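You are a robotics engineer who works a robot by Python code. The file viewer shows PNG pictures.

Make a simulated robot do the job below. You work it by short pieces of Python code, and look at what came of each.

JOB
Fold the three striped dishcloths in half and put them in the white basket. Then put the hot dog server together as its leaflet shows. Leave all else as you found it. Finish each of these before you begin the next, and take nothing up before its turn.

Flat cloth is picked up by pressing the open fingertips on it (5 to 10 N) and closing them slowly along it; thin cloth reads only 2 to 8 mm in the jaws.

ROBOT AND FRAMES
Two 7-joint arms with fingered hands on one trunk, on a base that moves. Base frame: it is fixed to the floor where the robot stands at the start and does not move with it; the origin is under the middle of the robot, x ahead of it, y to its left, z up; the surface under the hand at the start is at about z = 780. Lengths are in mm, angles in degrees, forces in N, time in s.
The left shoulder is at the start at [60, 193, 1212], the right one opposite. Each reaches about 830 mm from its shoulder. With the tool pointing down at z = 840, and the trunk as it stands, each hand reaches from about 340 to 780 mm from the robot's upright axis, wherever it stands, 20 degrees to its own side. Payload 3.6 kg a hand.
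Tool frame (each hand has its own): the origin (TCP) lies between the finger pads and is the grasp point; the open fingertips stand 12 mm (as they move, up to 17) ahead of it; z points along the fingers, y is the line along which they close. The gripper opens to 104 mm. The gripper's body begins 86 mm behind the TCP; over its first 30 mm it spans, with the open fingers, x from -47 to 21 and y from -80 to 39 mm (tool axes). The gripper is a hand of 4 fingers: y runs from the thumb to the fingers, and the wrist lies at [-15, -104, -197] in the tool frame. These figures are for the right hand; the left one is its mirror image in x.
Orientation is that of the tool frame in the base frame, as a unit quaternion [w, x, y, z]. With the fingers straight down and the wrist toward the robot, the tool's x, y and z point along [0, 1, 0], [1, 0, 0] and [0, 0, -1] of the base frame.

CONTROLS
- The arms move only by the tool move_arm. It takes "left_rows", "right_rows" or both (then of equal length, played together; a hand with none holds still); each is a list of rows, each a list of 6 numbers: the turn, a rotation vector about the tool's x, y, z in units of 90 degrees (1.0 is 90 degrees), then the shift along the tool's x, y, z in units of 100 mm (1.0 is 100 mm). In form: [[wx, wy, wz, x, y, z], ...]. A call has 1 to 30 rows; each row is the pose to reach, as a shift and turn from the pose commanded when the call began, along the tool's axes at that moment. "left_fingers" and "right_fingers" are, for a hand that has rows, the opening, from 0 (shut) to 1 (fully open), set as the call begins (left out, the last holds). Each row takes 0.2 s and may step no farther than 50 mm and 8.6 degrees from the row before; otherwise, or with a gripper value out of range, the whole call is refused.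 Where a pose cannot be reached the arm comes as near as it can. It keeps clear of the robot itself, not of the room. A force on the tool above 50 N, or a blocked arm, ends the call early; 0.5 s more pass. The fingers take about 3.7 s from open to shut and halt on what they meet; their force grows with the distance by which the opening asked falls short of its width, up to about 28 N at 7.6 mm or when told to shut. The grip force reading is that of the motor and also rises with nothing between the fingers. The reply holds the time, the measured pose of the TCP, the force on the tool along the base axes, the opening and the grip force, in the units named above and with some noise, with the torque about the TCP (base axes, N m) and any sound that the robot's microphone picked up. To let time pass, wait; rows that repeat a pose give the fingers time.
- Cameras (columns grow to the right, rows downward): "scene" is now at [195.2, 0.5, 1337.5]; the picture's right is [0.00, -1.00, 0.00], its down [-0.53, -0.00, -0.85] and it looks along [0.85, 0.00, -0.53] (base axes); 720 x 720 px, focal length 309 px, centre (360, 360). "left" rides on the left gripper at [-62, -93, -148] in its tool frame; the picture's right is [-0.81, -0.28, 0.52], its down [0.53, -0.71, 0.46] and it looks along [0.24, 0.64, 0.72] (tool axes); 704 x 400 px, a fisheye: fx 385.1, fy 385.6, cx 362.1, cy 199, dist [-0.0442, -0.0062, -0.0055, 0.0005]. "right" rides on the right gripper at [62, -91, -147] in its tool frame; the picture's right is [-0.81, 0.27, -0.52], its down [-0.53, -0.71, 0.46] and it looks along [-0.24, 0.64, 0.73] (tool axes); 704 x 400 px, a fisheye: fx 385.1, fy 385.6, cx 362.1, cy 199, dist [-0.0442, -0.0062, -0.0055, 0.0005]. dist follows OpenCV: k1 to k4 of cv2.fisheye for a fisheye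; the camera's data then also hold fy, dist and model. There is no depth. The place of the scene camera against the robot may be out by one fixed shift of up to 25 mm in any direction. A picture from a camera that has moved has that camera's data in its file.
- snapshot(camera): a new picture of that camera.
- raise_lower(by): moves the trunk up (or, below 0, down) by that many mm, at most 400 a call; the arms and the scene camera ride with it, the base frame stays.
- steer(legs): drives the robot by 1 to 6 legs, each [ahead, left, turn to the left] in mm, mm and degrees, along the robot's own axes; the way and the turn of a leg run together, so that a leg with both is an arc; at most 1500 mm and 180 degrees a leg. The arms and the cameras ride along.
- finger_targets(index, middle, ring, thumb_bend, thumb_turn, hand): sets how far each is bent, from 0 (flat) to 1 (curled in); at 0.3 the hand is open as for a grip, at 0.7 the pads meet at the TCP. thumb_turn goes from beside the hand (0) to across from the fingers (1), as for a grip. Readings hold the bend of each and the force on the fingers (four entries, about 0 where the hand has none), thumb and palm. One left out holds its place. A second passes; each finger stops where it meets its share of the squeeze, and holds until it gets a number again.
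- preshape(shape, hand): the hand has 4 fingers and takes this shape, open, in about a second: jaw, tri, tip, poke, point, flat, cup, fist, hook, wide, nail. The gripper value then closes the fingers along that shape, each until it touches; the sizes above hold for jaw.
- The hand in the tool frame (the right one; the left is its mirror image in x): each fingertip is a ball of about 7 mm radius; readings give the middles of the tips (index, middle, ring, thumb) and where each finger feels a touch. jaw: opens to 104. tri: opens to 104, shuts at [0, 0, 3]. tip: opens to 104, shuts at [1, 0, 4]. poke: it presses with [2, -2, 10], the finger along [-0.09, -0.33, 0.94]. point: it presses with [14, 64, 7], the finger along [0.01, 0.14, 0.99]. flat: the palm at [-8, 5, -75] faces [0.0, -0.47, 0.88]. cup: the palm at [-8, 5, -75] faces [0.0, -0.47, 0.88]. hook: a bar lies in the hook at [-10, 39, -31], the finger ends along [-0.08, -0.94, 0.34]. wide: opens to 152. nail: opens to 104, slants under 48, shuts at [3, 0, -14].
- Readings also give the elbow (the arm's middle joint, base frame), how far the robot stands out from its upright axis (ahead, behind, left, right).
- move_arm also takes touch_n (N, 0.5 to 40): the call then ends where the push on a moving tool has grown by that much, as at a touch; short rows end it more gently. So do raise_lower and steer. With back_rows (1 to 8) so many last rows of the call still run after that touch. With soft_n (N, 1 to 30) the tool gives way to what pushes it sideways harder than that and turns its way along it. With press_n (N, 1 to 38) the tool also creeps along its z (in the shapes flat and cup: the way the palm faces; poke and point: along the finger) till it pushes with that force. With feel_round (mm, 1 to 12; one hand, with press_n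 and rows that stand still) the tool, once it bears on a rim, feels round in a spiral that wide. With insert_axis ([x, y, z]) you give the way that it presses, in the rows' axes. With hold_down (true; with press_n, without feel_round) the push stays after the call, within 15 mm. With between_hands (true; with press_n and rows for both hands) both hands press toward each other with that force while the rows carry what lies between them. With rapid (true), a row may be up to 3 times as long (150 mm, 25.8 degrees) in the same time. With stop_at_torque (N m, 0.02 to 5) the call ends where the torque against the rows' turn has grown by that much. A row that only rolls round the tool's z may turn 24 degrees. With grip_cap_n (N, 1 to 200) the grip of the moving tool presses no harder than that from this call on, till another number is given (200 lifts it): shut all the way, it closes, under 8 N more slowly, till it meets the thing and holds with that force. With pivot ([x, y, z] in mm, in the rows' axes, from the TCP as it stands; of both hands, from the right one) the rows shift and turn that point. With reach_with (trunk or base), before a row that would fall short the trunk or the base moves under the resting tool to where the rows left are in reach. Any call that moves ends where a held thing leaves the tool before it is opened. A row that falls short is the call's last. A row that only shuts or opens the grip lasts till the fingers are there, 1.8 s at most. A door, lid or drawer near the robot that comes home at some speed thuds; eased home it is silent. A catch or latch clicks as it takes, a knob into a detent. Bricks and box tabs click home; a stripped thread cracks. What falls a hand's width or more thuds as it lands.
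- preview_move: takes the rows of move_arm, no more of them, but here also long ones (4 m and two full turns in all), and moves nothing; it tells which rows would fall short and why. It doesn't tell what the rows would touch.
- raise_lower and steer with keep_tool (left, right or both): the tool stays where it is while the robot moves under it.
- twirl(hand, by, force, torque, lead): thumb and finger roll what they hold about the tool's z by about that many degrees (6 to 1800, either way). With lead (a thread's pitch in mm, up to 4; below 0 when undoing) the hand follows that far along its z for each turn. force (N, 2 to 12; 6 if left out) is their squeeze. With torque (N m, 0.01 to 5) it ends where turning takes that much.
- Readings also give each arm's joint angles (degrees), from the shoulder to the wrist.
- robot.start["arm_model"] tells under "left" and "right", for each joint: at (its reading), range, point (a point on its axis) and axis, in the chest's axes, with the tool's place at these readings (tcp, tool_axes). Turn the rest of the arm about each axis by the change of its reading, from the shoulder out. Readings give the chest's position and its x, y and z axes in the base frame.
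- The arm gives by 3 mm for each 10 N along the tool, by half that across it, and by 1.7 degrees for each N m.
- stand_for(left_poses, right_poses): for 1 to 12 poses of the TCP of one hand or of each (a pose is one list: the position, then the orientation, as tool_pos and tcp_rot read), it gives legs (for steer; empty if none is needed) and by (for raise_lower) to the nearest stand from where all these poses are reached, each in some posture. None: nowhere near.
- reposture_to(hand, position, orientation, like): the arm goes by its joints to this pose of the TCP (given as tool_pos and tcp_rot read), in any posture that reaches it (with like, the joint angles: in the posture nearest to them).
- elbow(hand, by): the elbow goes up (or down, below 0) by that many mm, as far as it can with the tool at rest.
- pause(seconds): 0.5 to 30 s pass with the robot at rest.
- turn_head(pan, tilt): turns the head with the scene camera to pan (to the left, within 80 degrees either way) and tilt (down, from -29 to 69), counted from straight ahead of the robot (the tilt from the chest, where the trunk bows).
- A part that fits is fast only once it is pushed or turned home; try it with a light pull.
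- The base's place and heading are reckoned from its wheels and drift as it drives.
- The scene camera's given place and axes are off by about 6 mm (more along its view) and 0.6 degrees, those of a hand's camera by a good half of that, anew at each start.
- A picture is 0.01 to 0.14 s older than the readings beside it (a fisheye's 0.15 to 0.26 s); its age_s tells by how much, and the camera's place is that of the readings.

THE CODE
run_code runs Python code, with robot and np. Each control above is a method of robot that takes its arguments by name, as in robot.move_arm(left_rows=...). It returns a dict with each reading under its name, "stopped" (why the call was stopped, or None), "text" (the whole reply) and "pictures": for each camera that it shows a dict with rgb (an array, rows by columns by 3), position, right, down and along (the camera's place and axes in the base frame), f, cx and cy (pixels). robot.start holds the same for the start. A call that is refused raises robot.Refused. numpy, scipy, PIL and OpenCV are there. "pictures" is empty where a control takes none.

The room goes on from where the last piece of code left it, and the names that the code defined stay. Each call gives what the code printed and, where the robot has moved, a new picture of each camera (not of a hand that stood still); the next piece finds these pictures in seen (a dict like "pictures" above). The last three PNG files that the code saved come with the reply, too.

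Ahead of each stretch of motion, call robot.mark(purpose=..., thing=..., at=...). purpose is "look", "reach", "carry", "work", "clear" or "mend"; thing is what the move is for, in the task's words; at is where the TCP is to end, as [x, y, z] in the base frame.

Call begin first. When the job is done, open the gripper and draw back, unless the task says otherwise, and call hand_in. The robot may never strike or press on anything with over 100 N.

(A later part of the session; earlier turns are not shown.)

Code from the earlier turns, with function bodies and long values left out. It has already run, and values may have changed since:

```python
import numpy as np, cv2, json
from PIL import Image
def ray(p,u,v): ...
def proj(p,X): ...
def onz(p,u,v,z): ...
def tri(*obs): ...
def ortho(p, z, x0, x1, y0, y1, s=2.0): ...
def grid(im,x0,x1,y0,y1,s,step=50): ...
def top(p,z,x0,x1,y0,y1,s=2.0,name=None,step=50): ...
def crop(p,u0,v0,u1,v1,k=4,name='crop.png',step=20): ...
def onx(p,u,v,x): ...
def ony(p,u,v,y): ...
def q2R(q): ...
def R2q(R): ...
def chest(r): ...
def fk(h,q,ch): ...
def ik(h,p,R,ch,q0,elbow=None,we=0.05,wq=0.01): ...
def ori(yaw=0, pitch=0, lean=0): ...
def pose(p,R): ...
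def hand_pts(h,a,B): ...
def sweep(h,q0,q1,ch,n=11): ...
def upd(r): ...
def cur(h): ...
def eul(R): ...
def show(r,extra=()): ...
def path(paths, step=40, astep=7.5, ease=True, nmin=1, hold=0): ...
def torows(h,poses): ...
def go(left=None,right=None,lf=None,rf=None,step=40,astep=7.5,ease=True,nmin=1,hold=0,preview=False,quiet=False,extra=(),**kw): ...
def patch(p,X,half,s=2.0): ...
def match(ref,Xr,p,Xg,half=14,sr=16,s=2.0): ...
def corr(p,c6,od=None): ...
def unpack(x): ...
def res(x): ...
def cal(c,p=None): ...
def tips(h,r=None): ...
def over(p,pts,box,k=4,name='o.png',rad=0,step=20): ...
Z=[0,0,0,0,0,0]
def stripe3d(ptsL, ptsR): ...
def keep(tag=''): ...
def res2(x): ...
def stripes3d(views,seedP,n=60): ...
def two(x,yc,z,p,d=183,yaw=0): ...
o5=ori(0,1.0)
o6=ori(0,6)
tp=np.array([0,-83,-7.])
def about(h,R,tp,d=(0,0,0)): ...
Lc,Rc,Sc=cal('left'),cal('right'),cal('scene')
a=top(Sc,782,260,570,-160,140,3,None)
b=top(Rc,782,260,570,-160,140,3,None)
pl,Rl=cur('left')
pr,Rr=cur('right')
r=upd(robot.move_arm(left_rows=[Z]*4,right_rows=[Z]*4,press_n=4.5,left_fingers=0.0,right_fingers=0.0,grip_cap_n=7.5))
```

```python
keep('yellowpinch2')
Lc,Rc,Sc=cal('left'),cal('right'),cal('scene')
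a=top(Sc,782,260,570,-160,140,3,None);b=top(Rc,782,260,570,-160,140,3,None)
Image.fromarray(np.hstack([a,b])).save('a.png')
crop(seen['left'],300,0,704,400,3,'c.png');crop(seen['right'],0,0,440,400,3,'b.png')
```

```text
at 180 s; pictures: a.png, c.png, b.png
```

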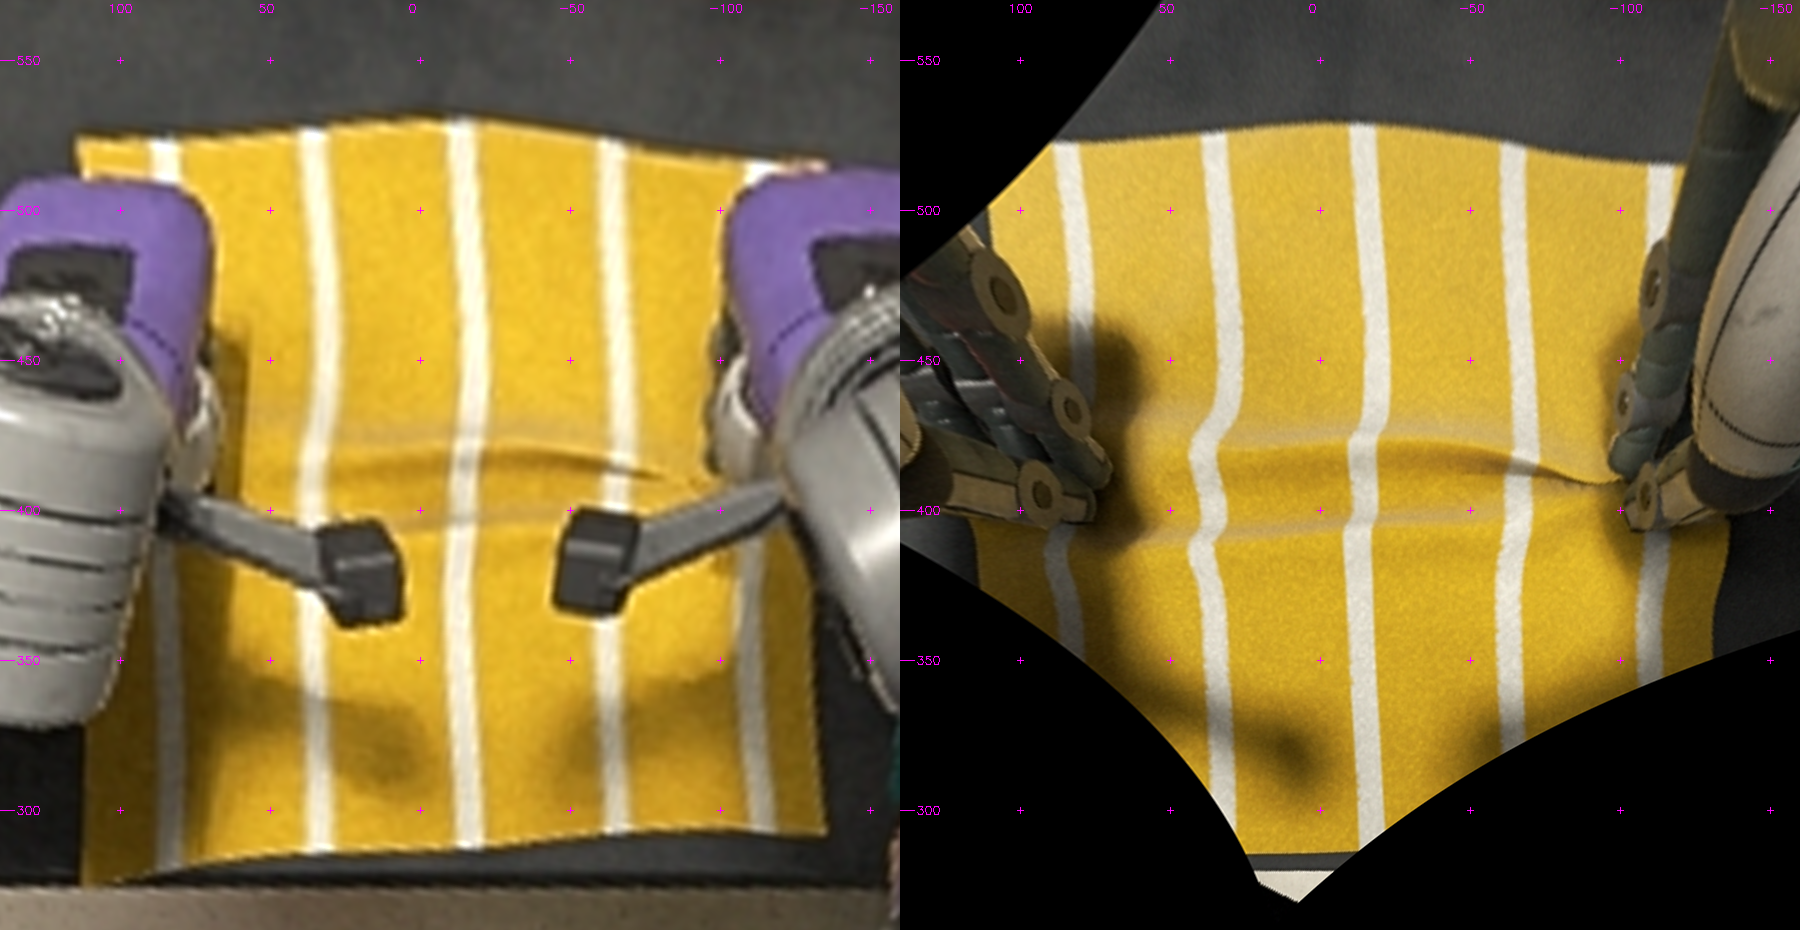

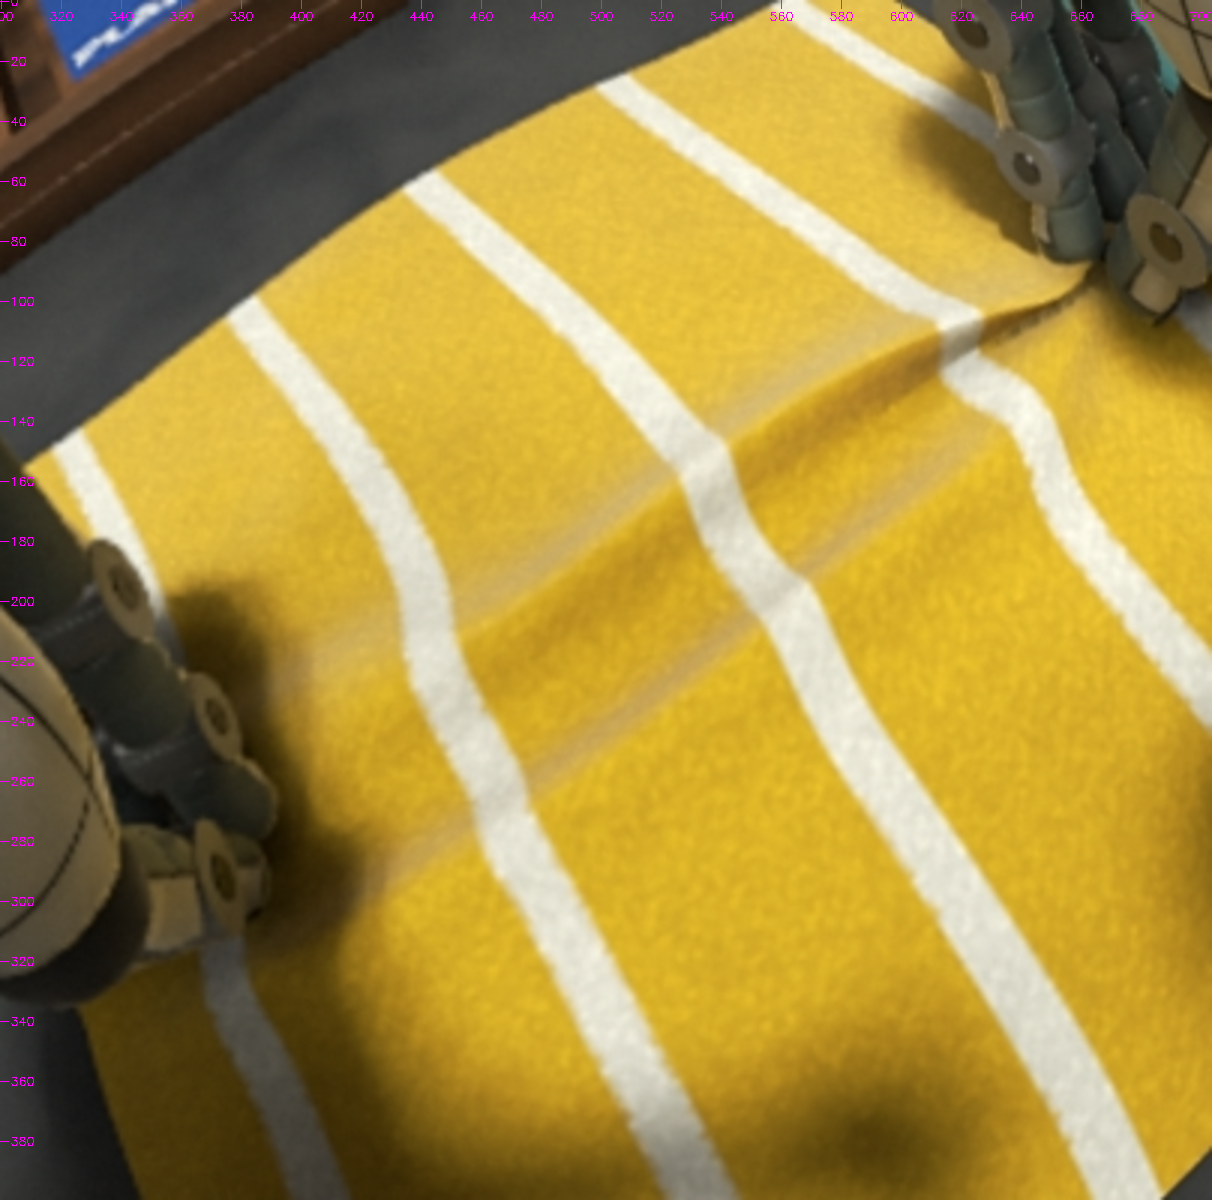

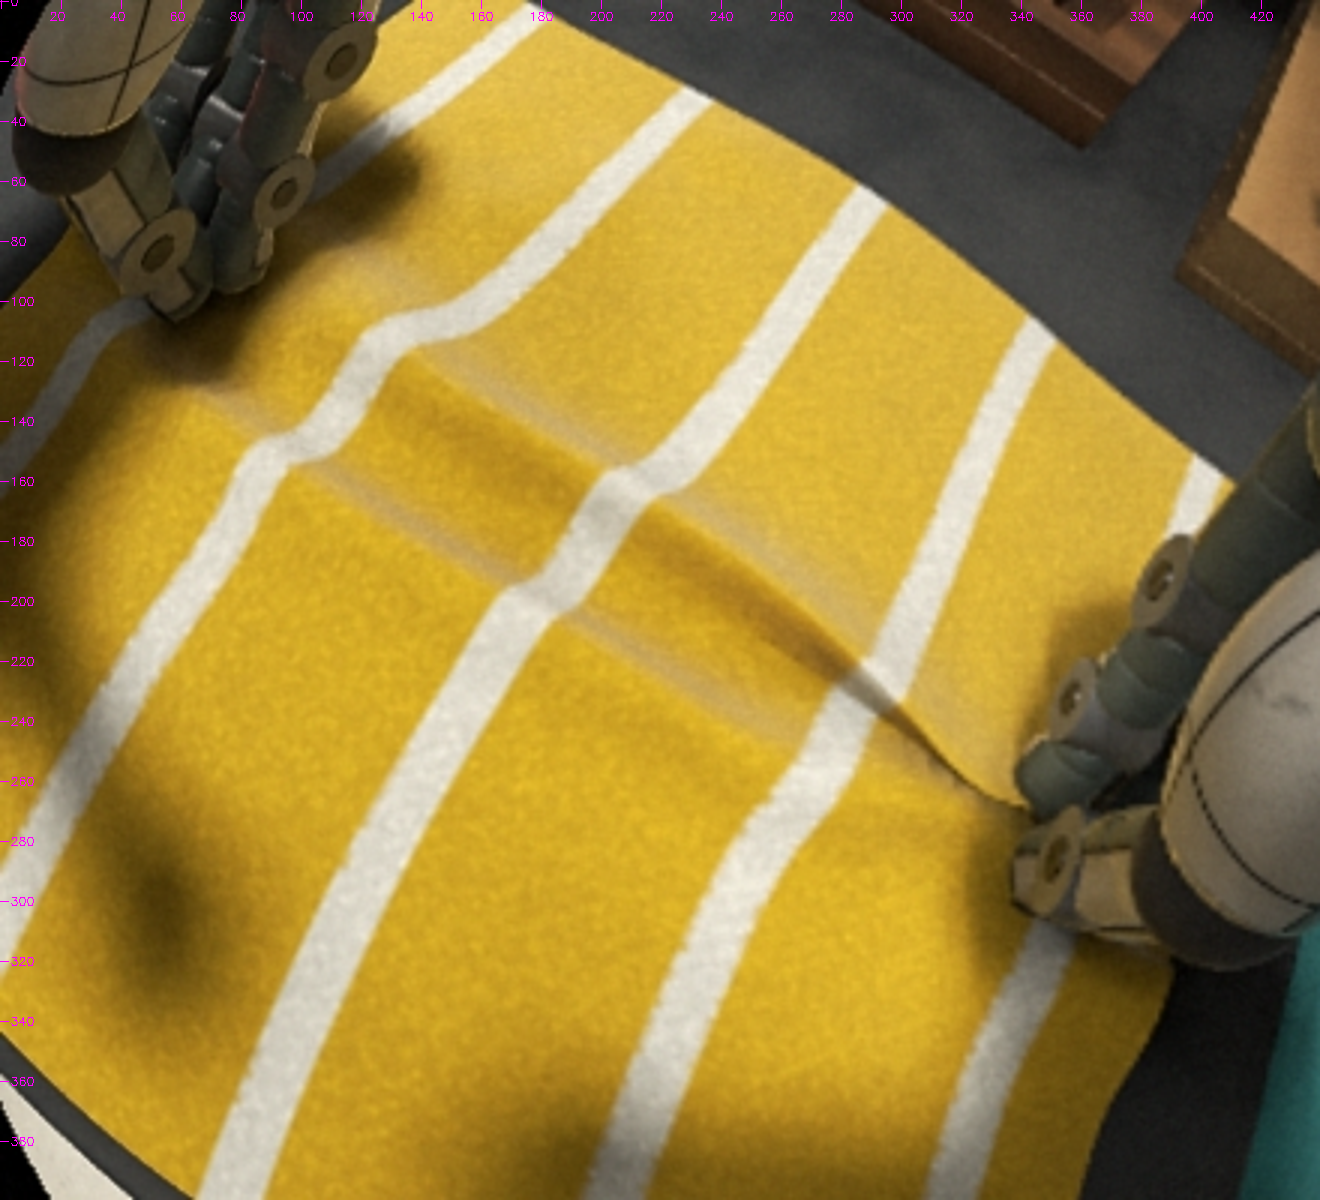

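```python
robot.mark(purpose='mend',thing='yellow dishcloth',at=[404,-106,792])
o7=ori(0,0.7)
r=go(left=[((410,79,806),o7)],right=[((410,-106,806),o7)],step=8,quiet=True)
r=go(left=[((404,79,818),o7),((401,79,818),o7)],right=[((406,-106,820),o7),((404,-106,820),o7)],lf=0.84,rf=0.68,nmin=13,quiet=True,grip_cap_n=200)
r=go(left=[((401,79,796),o7)],right=[((404,-106,796),o7)],step=10,quiet=True)
r=upd(robot.move_arm(left_rows=[Z]*5,right_rows=[Z]*5,press_n=6));show(r,('moment','fingertips'))
```

```text
t 186.2 stopped None | base [25.2, 1.9, -0.1] chest [8.6, 2.9, 1312.8] out [450.0, 260.0, 400.0, 310.0]
  left [401.7, 78.9, 791.8] ypl [-0.2  1.1  0.1] F [1.0, 1.2, 7.8] w 87.1 g 0.0 elb [263.0, 331.0, 1151.0] q [66, 31, -115, 100, 7, -65, 109]
      moment [0.01, 0.3, 0.04]
      fingertips [[-6.7, 50.4, 3.6], [10.9, 50.0, 2.6], [27.0, 50.5, 0.0], [-0.7, -52.4, 2.6]]
  right [404.2, -105.9, 791.7] ypl [-0.2  0.6  0.2] F [-0.8, -0.6, 6.9] w 67.8 g 0.1 elb [37.0, -245.0, 1002.0] q [4, 12, -25, 101, -9, -60, 31]
      moment [-0.09, -0.19, -0.08]
      fingertips [[6.3, 41.3, 4.0], [-11.2, 42.3, 4.1], [-27.2, 43.7, -0.5], [0.0, -43.6, 1.8]]
  * left_mean force [0.1, 0.69, 4.58]
  * right_mean force [-0.15, -0.02, 4.57]
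  * left joints allow a turn about the tool's z of [350.0, -150.0]
  * right joints allow a turn about the tool's z of [20.0, -220.0]
at 186 s; pictures: scene, right, left
```

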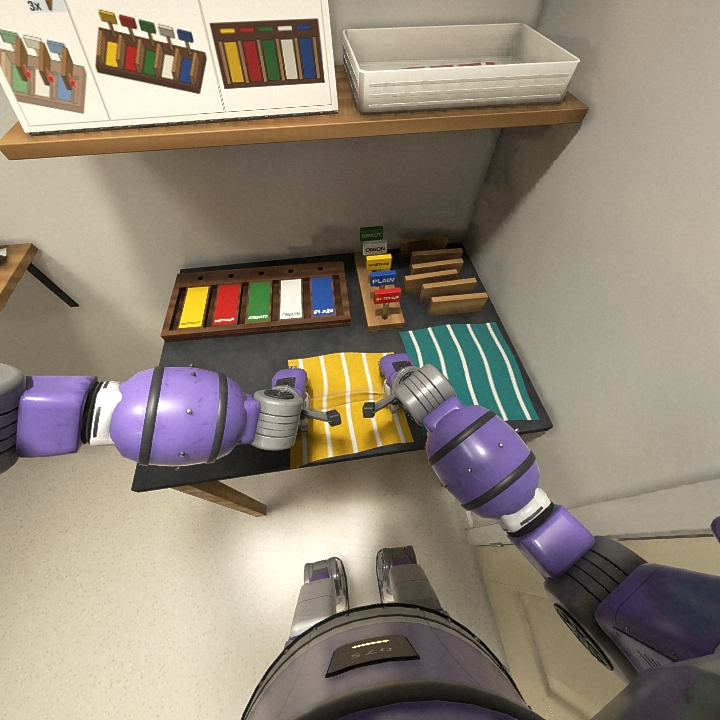

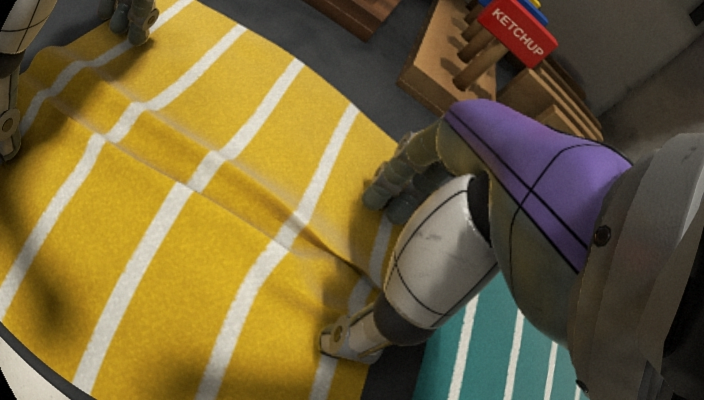

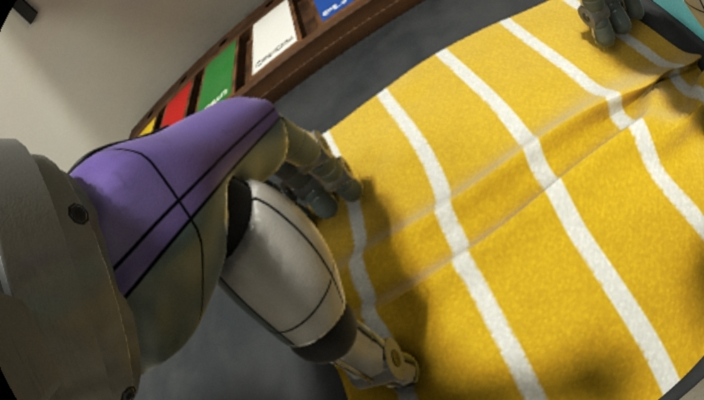

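```python
for c in ['scene','left','right']:
    s=robot.snapshot(camera=c)
    from PIL import Image
    Image.fromarray(s['pictures'][c]['rgb']).save(f'/tmp/now_{c}.png')
print(s['text'][:1500])
```

```text
taken
at 186 s; pictures: now_scene.png, now_left.png, now_right.png
```

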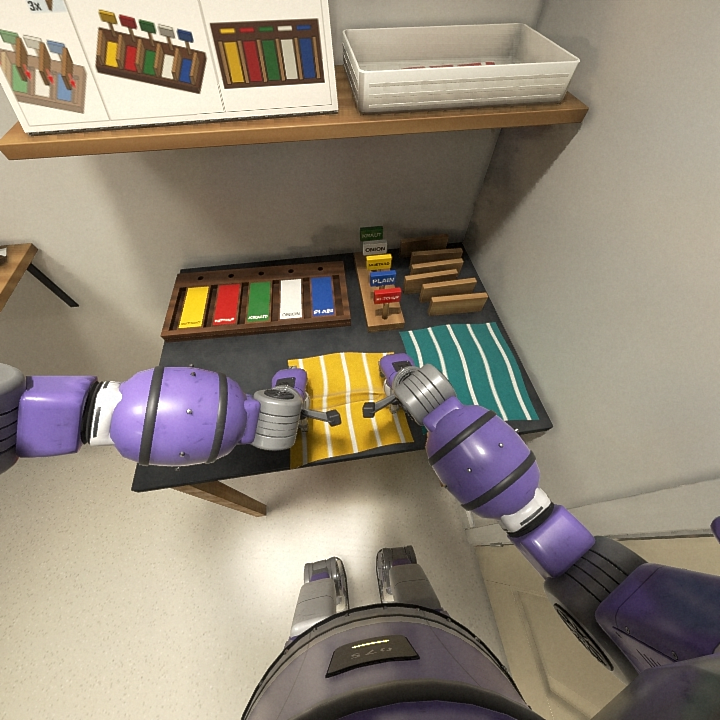

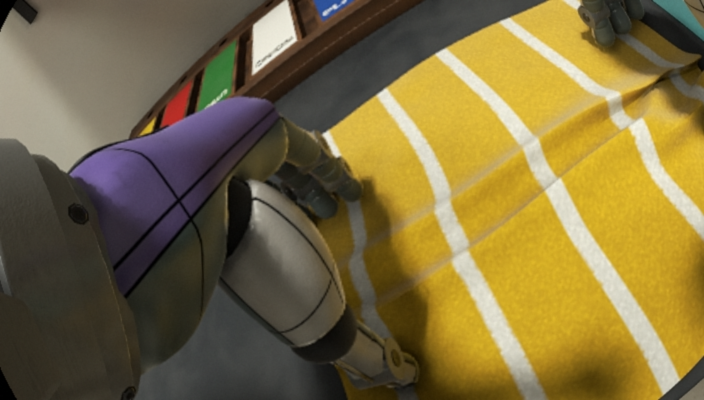

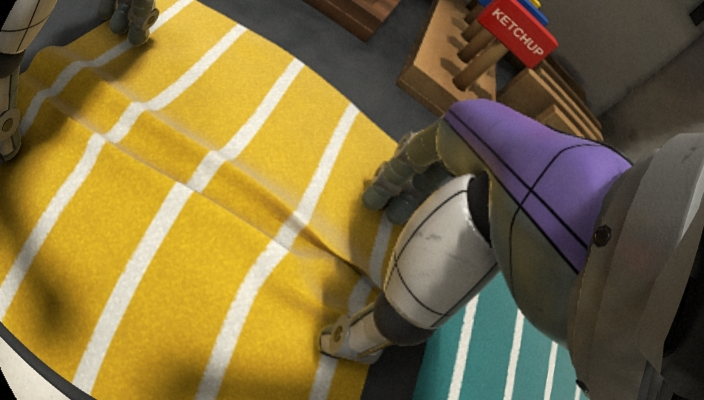

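```python
robot.mark(purpose='work',thing='yellow dishcloth',at=[402,-14,792])
r=upd(robot.move_arm(left_rows=[Z]*4,right_rows=[Z]*4,press_n=5.5,left_fingers=0,right_fingers=0,grip_cap_n=7.8))
show(r)
print(r['text'])
```

```text
t 190.1 stopped None | base [25.2, 1.9, -0.1] chest [8.8, 2.8, 1312.8] out [430.0, 260.0, 400.0, 310.0]
  left [401.6, 78.9, 791.7] ypl [-0.3  1.1  0.1] F [1.2, -0.6, 2.0] w 19.6 g 8.3 elb [263.0, 332.0, 1150.0] q [66, 31, -115, 100, 7, -65, 108]
  right [402.7, -105.2, 791.6] ypl [-0.   0.2 -0. ] F [-2.4, -0.3, 3.3] w 13.2 g 7.5 elb [37.0, -245.0, 1002.0] q [4, 12, -25, 101, -8, -60, 31]
  * left_mean force [-2.22, 0.0, 4.46]
  * right_mean force [-3.19, 0.14, 4.74]
  * left joints allow a turn about the tool's z of [350.0, -150.0]
  * right joints allow a turn about the tool's z of [20.0, -220.0]
time: 190.1
left_tool_pos: [401.6, 78.9, 791.7]
left_tcp_rot: [0.007, 0.709, 0.705, 0.006]
left_force: [1.2, -0.6, 2.0]
left_mean force: [-2.22, 0.0, 4.46]
left_moment: [0.05, -0.04, 0.0]
left_width: 19.6
left_grip_force: 8.3
left_shape: jaw
left_bend: [0.71, 0.66, 0.69, 0.58, 1.0]
left_finger forces: [0.0, 0.1, 0.0, 0.1, 0.0, 0.0]
left_fingertips: [[-6.2, 6.1, 2.4], [11.0, 14.2, 3.4], [26.9, 7.6, -0.7], [-1.8, -18.5, 0.9]]
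left_joint angles: [65.6, 30.9, -114.8, 100.4, 6.7, -64.7, 108.4]
left_elbow: [263.0, 332.0, 1150.0]
right_tool_pos: [402.7, -105.2, 791.6]
right_tcp_rot: [0.001, 0.707, 0.707, 0.001]
right_force: [-2.4, -0.3, 3.3]
right_mean force: [-3.19, 0.14, 4.74]
right_moment: [0.04, 0.06, 0.02]
right_width: 13.2
right_grip_force: 7.5
right_shape: jaw
right_bend: [0.72, 0.68, 0.71, 0.59, 1.0]
right_finger forces: [0.1, 0.1, 0.0, 0.1, 0.1, 0.0]
right_fingertips: [[5.8, -1.2, 2.4], [-11.2, 11.3, 4.1], [-26.8, 3.8, 0.9], [0.0, -18.4, 2.5]]
right_joint angles: [4.5, 12.4, -25.2, 101.4, -8.3, -60.1, 30.9]
right_elbow: [37.0, -245.0, 1002.0]
left joints allow a turn about the tool's z of: [350.0, -150.0]
right joints allow a turn about the tool's z of: [20.0, -220.0]
trunk travel left (down, up): [-533.0, 4.0]
robot x, y, heading: [25.2, 1.9, -0.1]
stands out: [430.0, 260.0, 400.0, 310.0]
chest position: [8.8, 2.8, 1312.8]
chest axes: [[0.991, -0.0054, -0.1339], [0.0054, 1.0, 0.0], [0.1339, -0.0007, 0.991]]
head pan, tilt: [-8.1, 58.1]
at 190 s; pictures: scene, right, left
```

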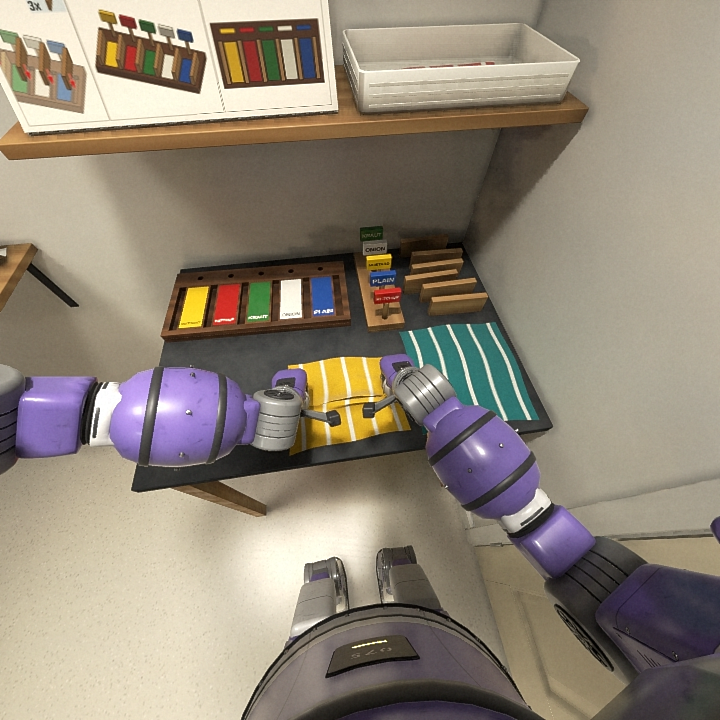

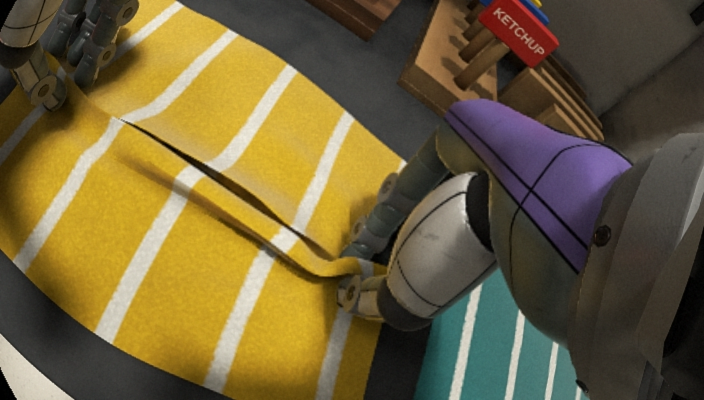

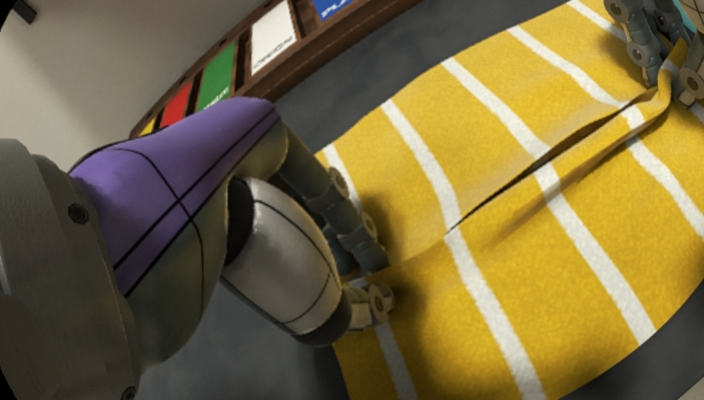

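```python
crop(seen['left'],300,200,480,360,5,'/tmp/a.png');crop(seen['right'],260,200,440,360,5,'/tmp/b.png')
top(cal('scene'),783,250,600,-200,170,2.5,'/tmp/c.png');None
```

```text
at 190 s; pictures: a.png, b.png, c.png
```

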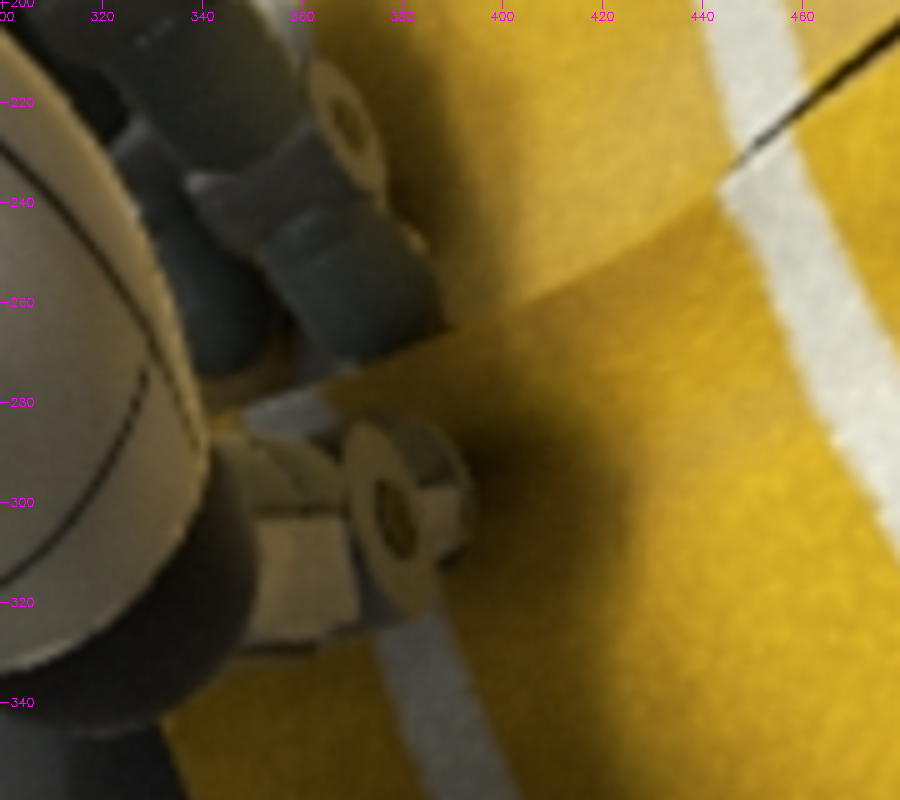

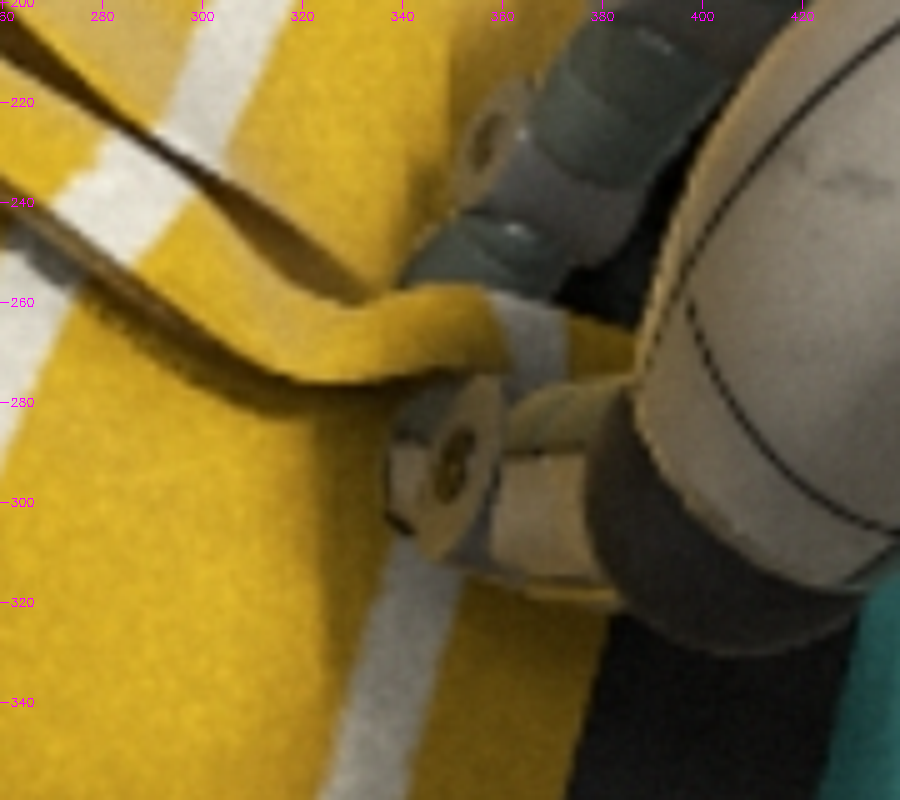

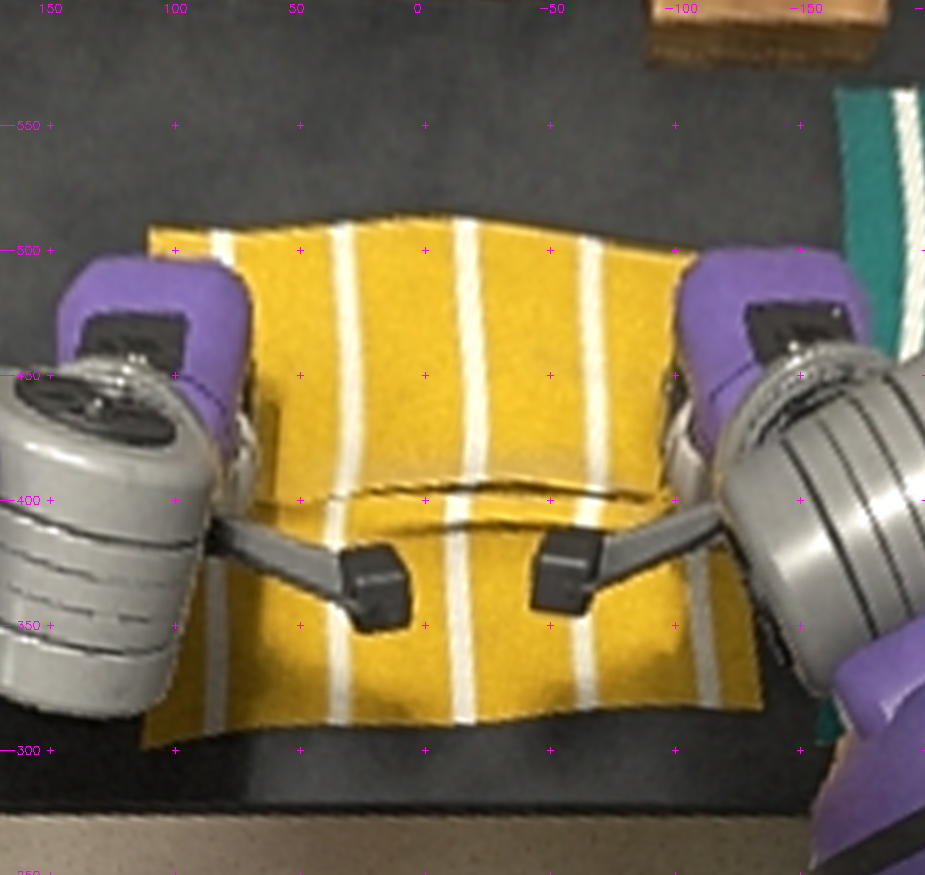

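```python
r=upd(robot.move_arm(left_rows=[Z]*3,right_rows=[Z]*3,press_n=3,left_fingers=0,right_fingers=0,grip_cap_n=12))
show(r,('finger forces','fingertips','moment'))
a=robot.snapshot(camera='left')['pictures']['left'];b=robot.snapshot(camera='right')['pictures']['right']
crop(a,300,200,480,360,5,'/tmp/a.png');crop(b,260,200,440,360,5,'/tmp/b.png');None
```

```text
t 191.9 stopped None | base [25.2, 1.9, -0.1] chest [9.1, 2.8, 1312.8] out [430.0, 260.0, 400.0, 310.0]
  left [401.2, 78.7, 792.5] ypl [-0.4  1.1  0.1] F [0.0, -0.5, 3.1] w 0.0 g 11.8 elb [263.0, 332.0, 1150.0] q [66, 31, -115, 101, 7, -65, 108]
      finger forces [0.0, 0.0, 0.0, 0.0, 0.0, 0.0]
      fingertips [[-8.0, -1.6, 2.7], [10.7, 2.3, 3.4], [27.3, -0.7, 0.8], [-2.1, -13.6, 2.3]]
      moment [-0.01, 0.04, -0.01]
  right [403.1, -105.7, 792.3] ypl [-0.   0.3 -0. ] F [-1.6, 1.0, 1.5] w 2.5 g 11.8 elb [37.0, -245.0, 1002.0] q [4, 12, -25, 102, -8, -60, 31]
      finger forces [0.0, 0.1, 0.1, 0.1, 0.0, 0.0]
      fingertips [[8.4, -1.2, 2.8], [-11.5, 2.8, 2.6], [-26.7, 0.3, 1.1], [-0.1, -16.1, 2.1]]
      moment [-0.05, 0.0, -0.04]
  * left_mean force [-0.04, 0.21, 4.21]
  * right_mean force [-2.49, 0.61, 3.12]
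  * left joints allow a turn about the tool's z of [350.0, -150.0]
  * right joints allow a turn about the tool's z of [20.0, -220.0]
at 192 s; pictures: scene, right, left, a.png, b.png
```

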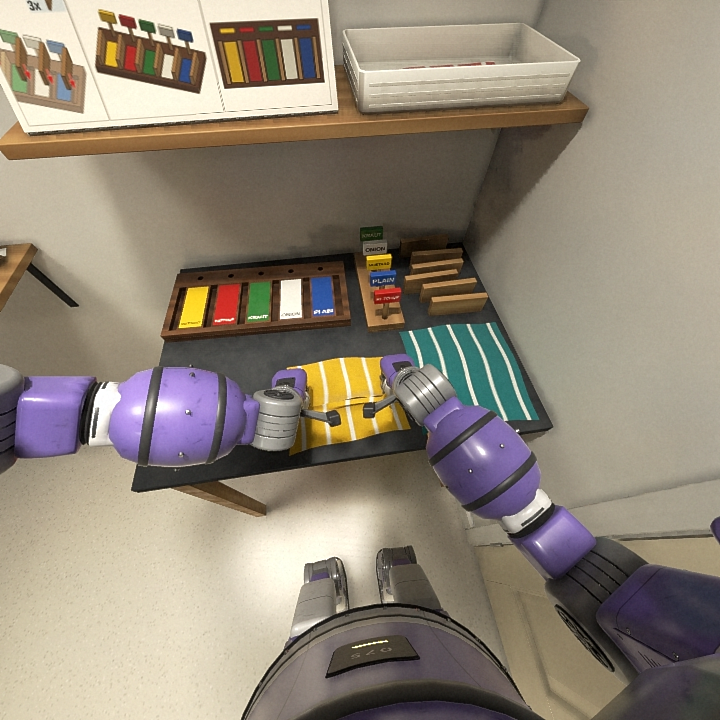

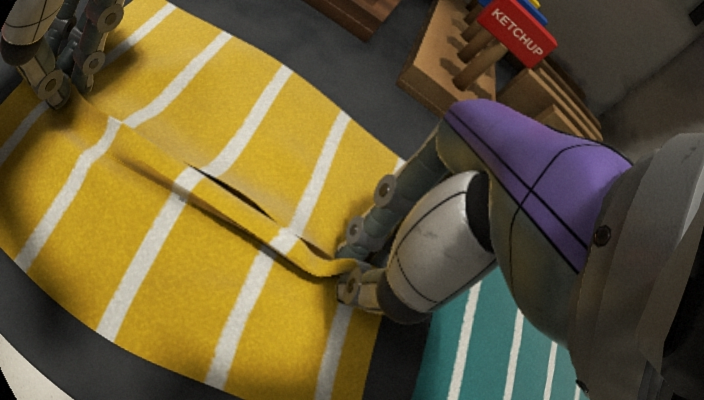

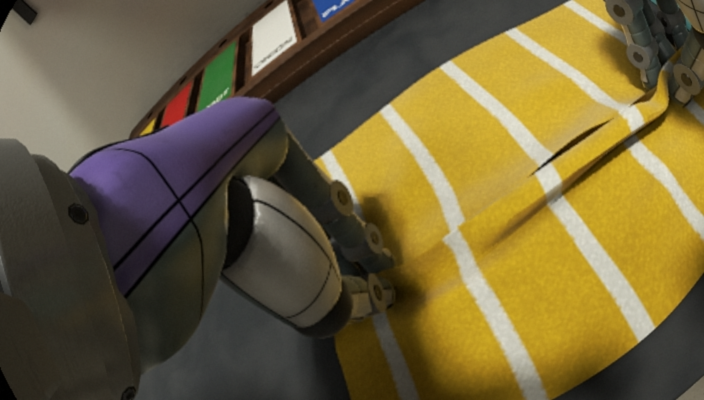

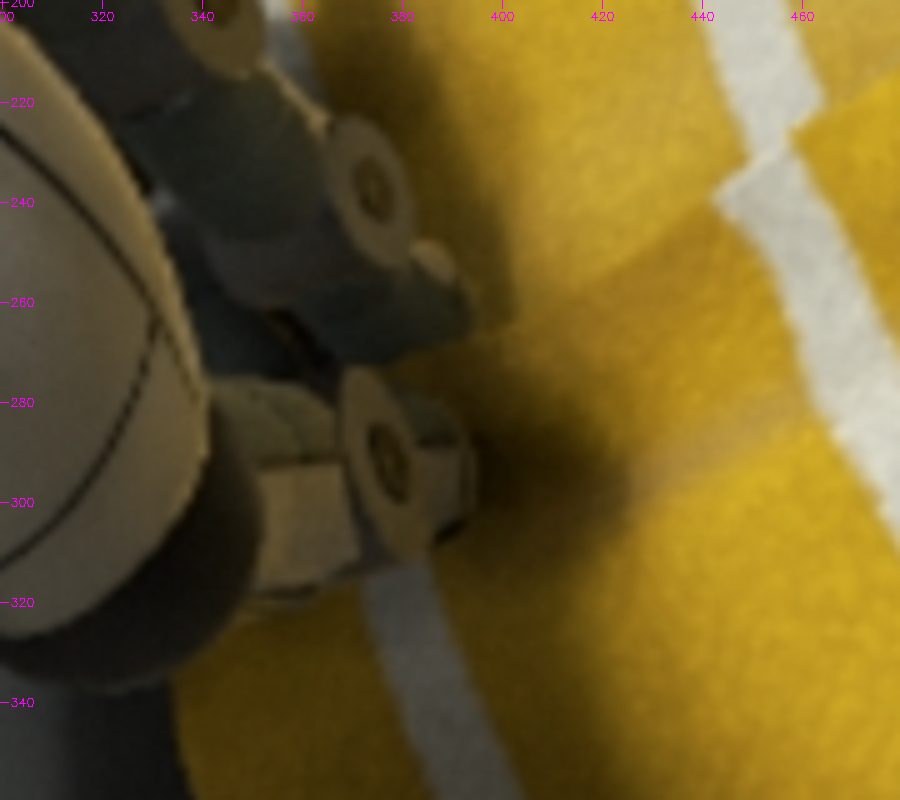

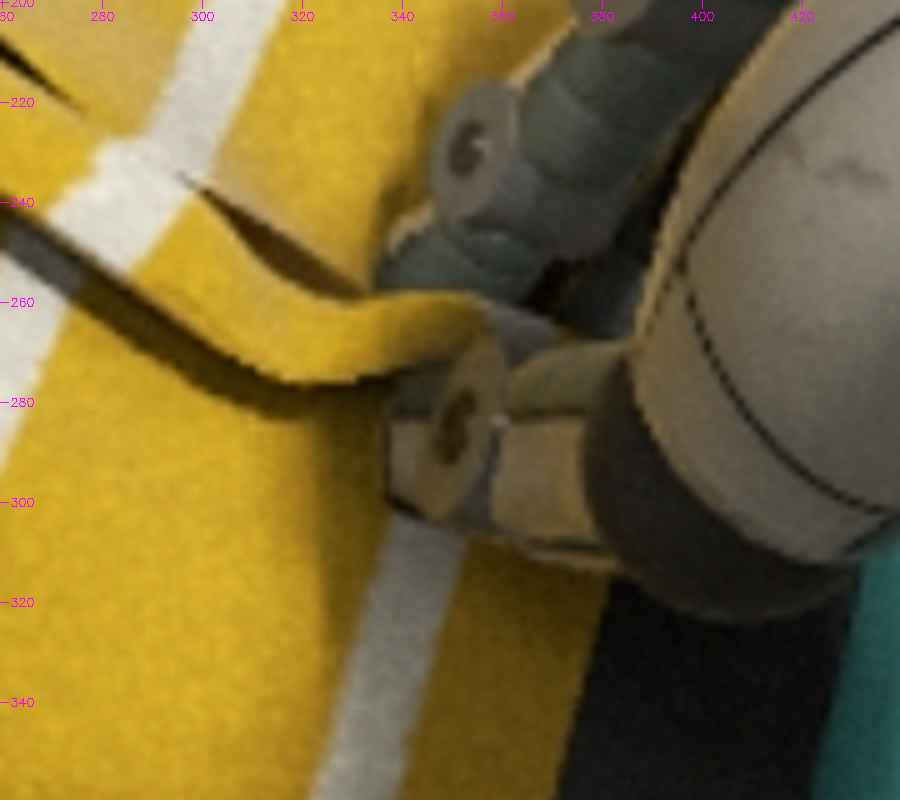

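```python
robot.mark(purpose='work',thing='yellow dishcloth',at=[402,-14,837])
r=go(left=[((401.5,78,837),o5)],right=[((402.5,-105,837),o7)],step=7,extra=('finger forces','fingertips'))
```

```text
t 194.0 stopped None | base [25.2, 1.9, -0.1] chest [9.8, 2.7, 1312.6] out [430.0, 260.0, 410.0, 320.0]
  left [401.6, 77.8, 836.2] ypl [ 0.4  1.2 -0.2] F [0.2, 0.3, -0.2] w 0.0 g 12.5 elb [269.0, 344.0, 1172.0] q [70, 33, -114, 109, 11, -70, 106]
      finger forces [0.1, 0.0, 0.0, 0.1, 0.0, 0.1]
      fingertips [[-8.3, 0.2, 2.9], [11.1, -2.4, 1.6], [27.3, -0.7, 0.8], [-1.5, -13.3, 1.9]]
  right [403.0, -105.1, 836.3] ypl [-0.   1.1  0.1] F [-0.3, 0.1, -0.5] w 2.5 g 12.4 elb [37.0, -248.0, 1002.0] q [4, 13, -25, 110, -7, -68, 29]
      finger forces [0.0, 0.0, 0.0, 0.0, 0.0, 0.1]
      fingertips [[8.4, -1.2, 2.8], [-11.5, 2.8, 2.6], [-26.7, 0.3, 1.1], [1.0, -15.0, 3.0]]
  * left joints allow a turn about the tool's z of [360.0, -110.0]
  * right joints allow a turn about the tool's z of [20.0, -230.0]
at 194 s; pictures: scene, right, left
```

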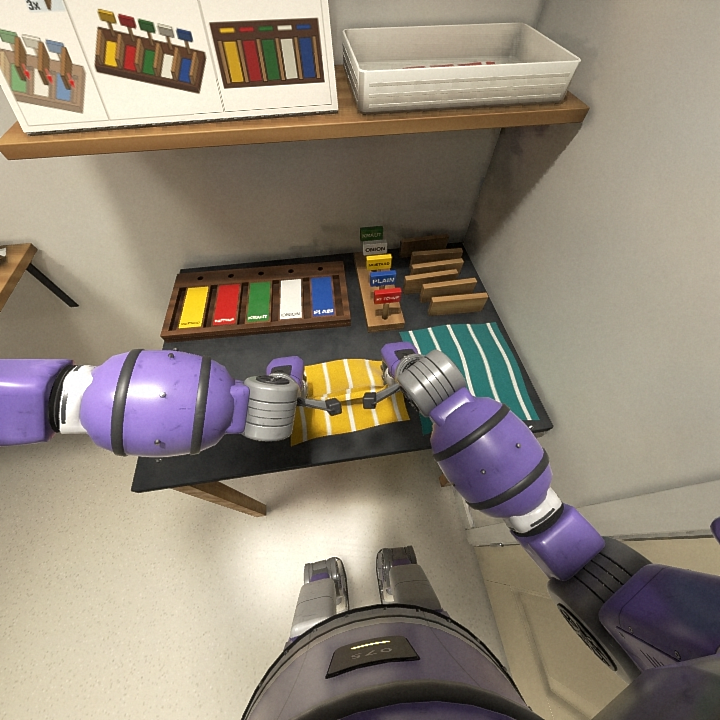

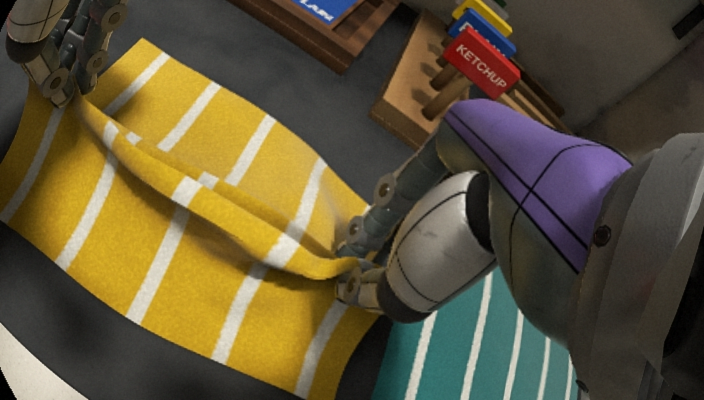

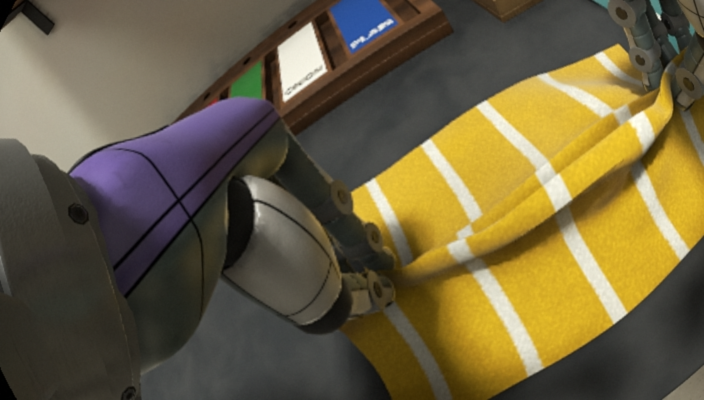

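```python
robot.mark(purpose='work',thing='yellow dishcloth',at=[402,-14,950])
r=go(left=[((402,78,950),o5)],right=[((402,-105,950),o5)],step=12,extra=('finger forces',))
```

```text
t 196.6 stopped None | base [25.2, 1.9, -0.1] chest [9.3, 2.8, 1313.0] out [420.0, 260.0, 440.0, 310.0]
  left [402.1, 78.3, 949.2] ypl [-0.2  0.8 -0.2] F [0.0, 0.1, -0.4] w 0.0 g 12.2 elb [279.0, 369.0, 1232.0] q [82, 39, -108, 125, 25, -80, 101]
      finger forces [0.0, 0.1, 0.1, 0.0, 0.0, 0.0]
  right [402.3, -104.6, 949.3] ypl [0.2 1.  0.2] F [-0.6, 0.3, -0.2] w 2.5 g 12.1 elb [73.0, -243.0, 1005.0] q [11, 12, -23, 127, -4, -91, 25]
      finger forces [0.1, 0.1, 0.0, 0.0, 0.0, 0.0]
  * left joints allow a turn about the tool's z of [70.0, -90.0]
  * right joints allow a turn about the tool's z of [30.0, -240.0]
at 197 s; pictures: scene, right, left
```

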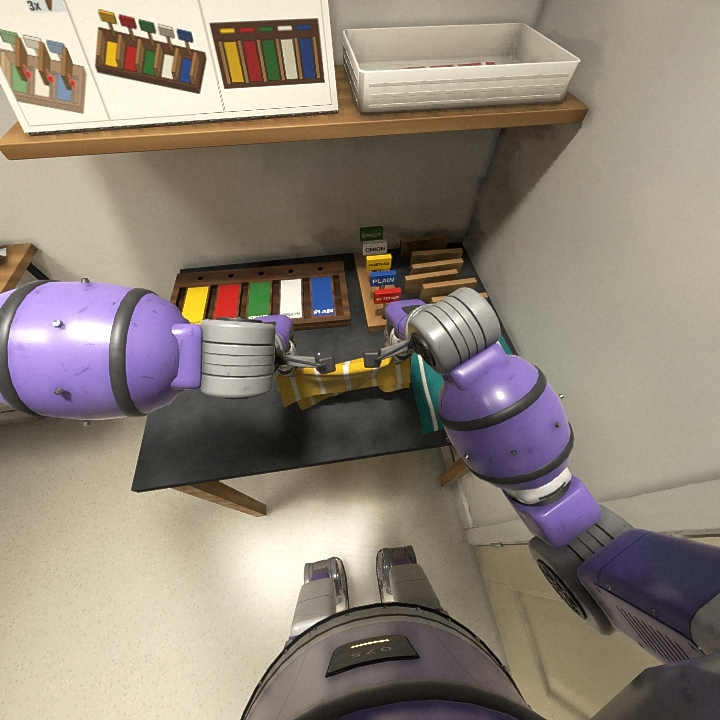

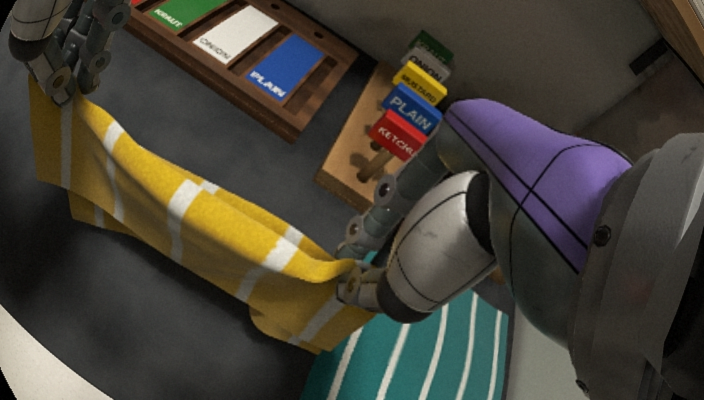

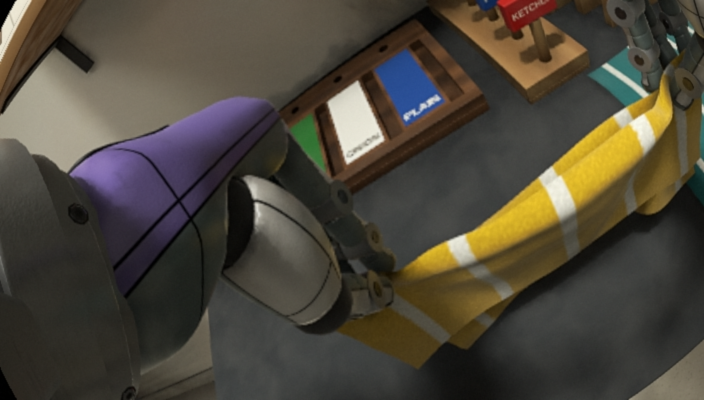

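```python
L=cal('left');Rr=cal('right');Sc=cal('scene')
crop(seen['left'],330,240,560,390,4,'/tmp/a.png');crop(seen['right'],10,70,240,260,4,'/tmp/b.png');crop(seen['scene'],260,330,440,430,5,'/tmp/c.png')
print(tri((L,418,368),(Rr,37,180)))
print(tri((L,467,349),(Rr,71,219)))
```

```text
(array([373.9, 106. , 848.9]), array([0.1, 0.1]))
(array([380.5,  78.2, 809.1]), array([0.7, 0.7]))
at 197 s; pictures: a.png, b.png, c.png
```

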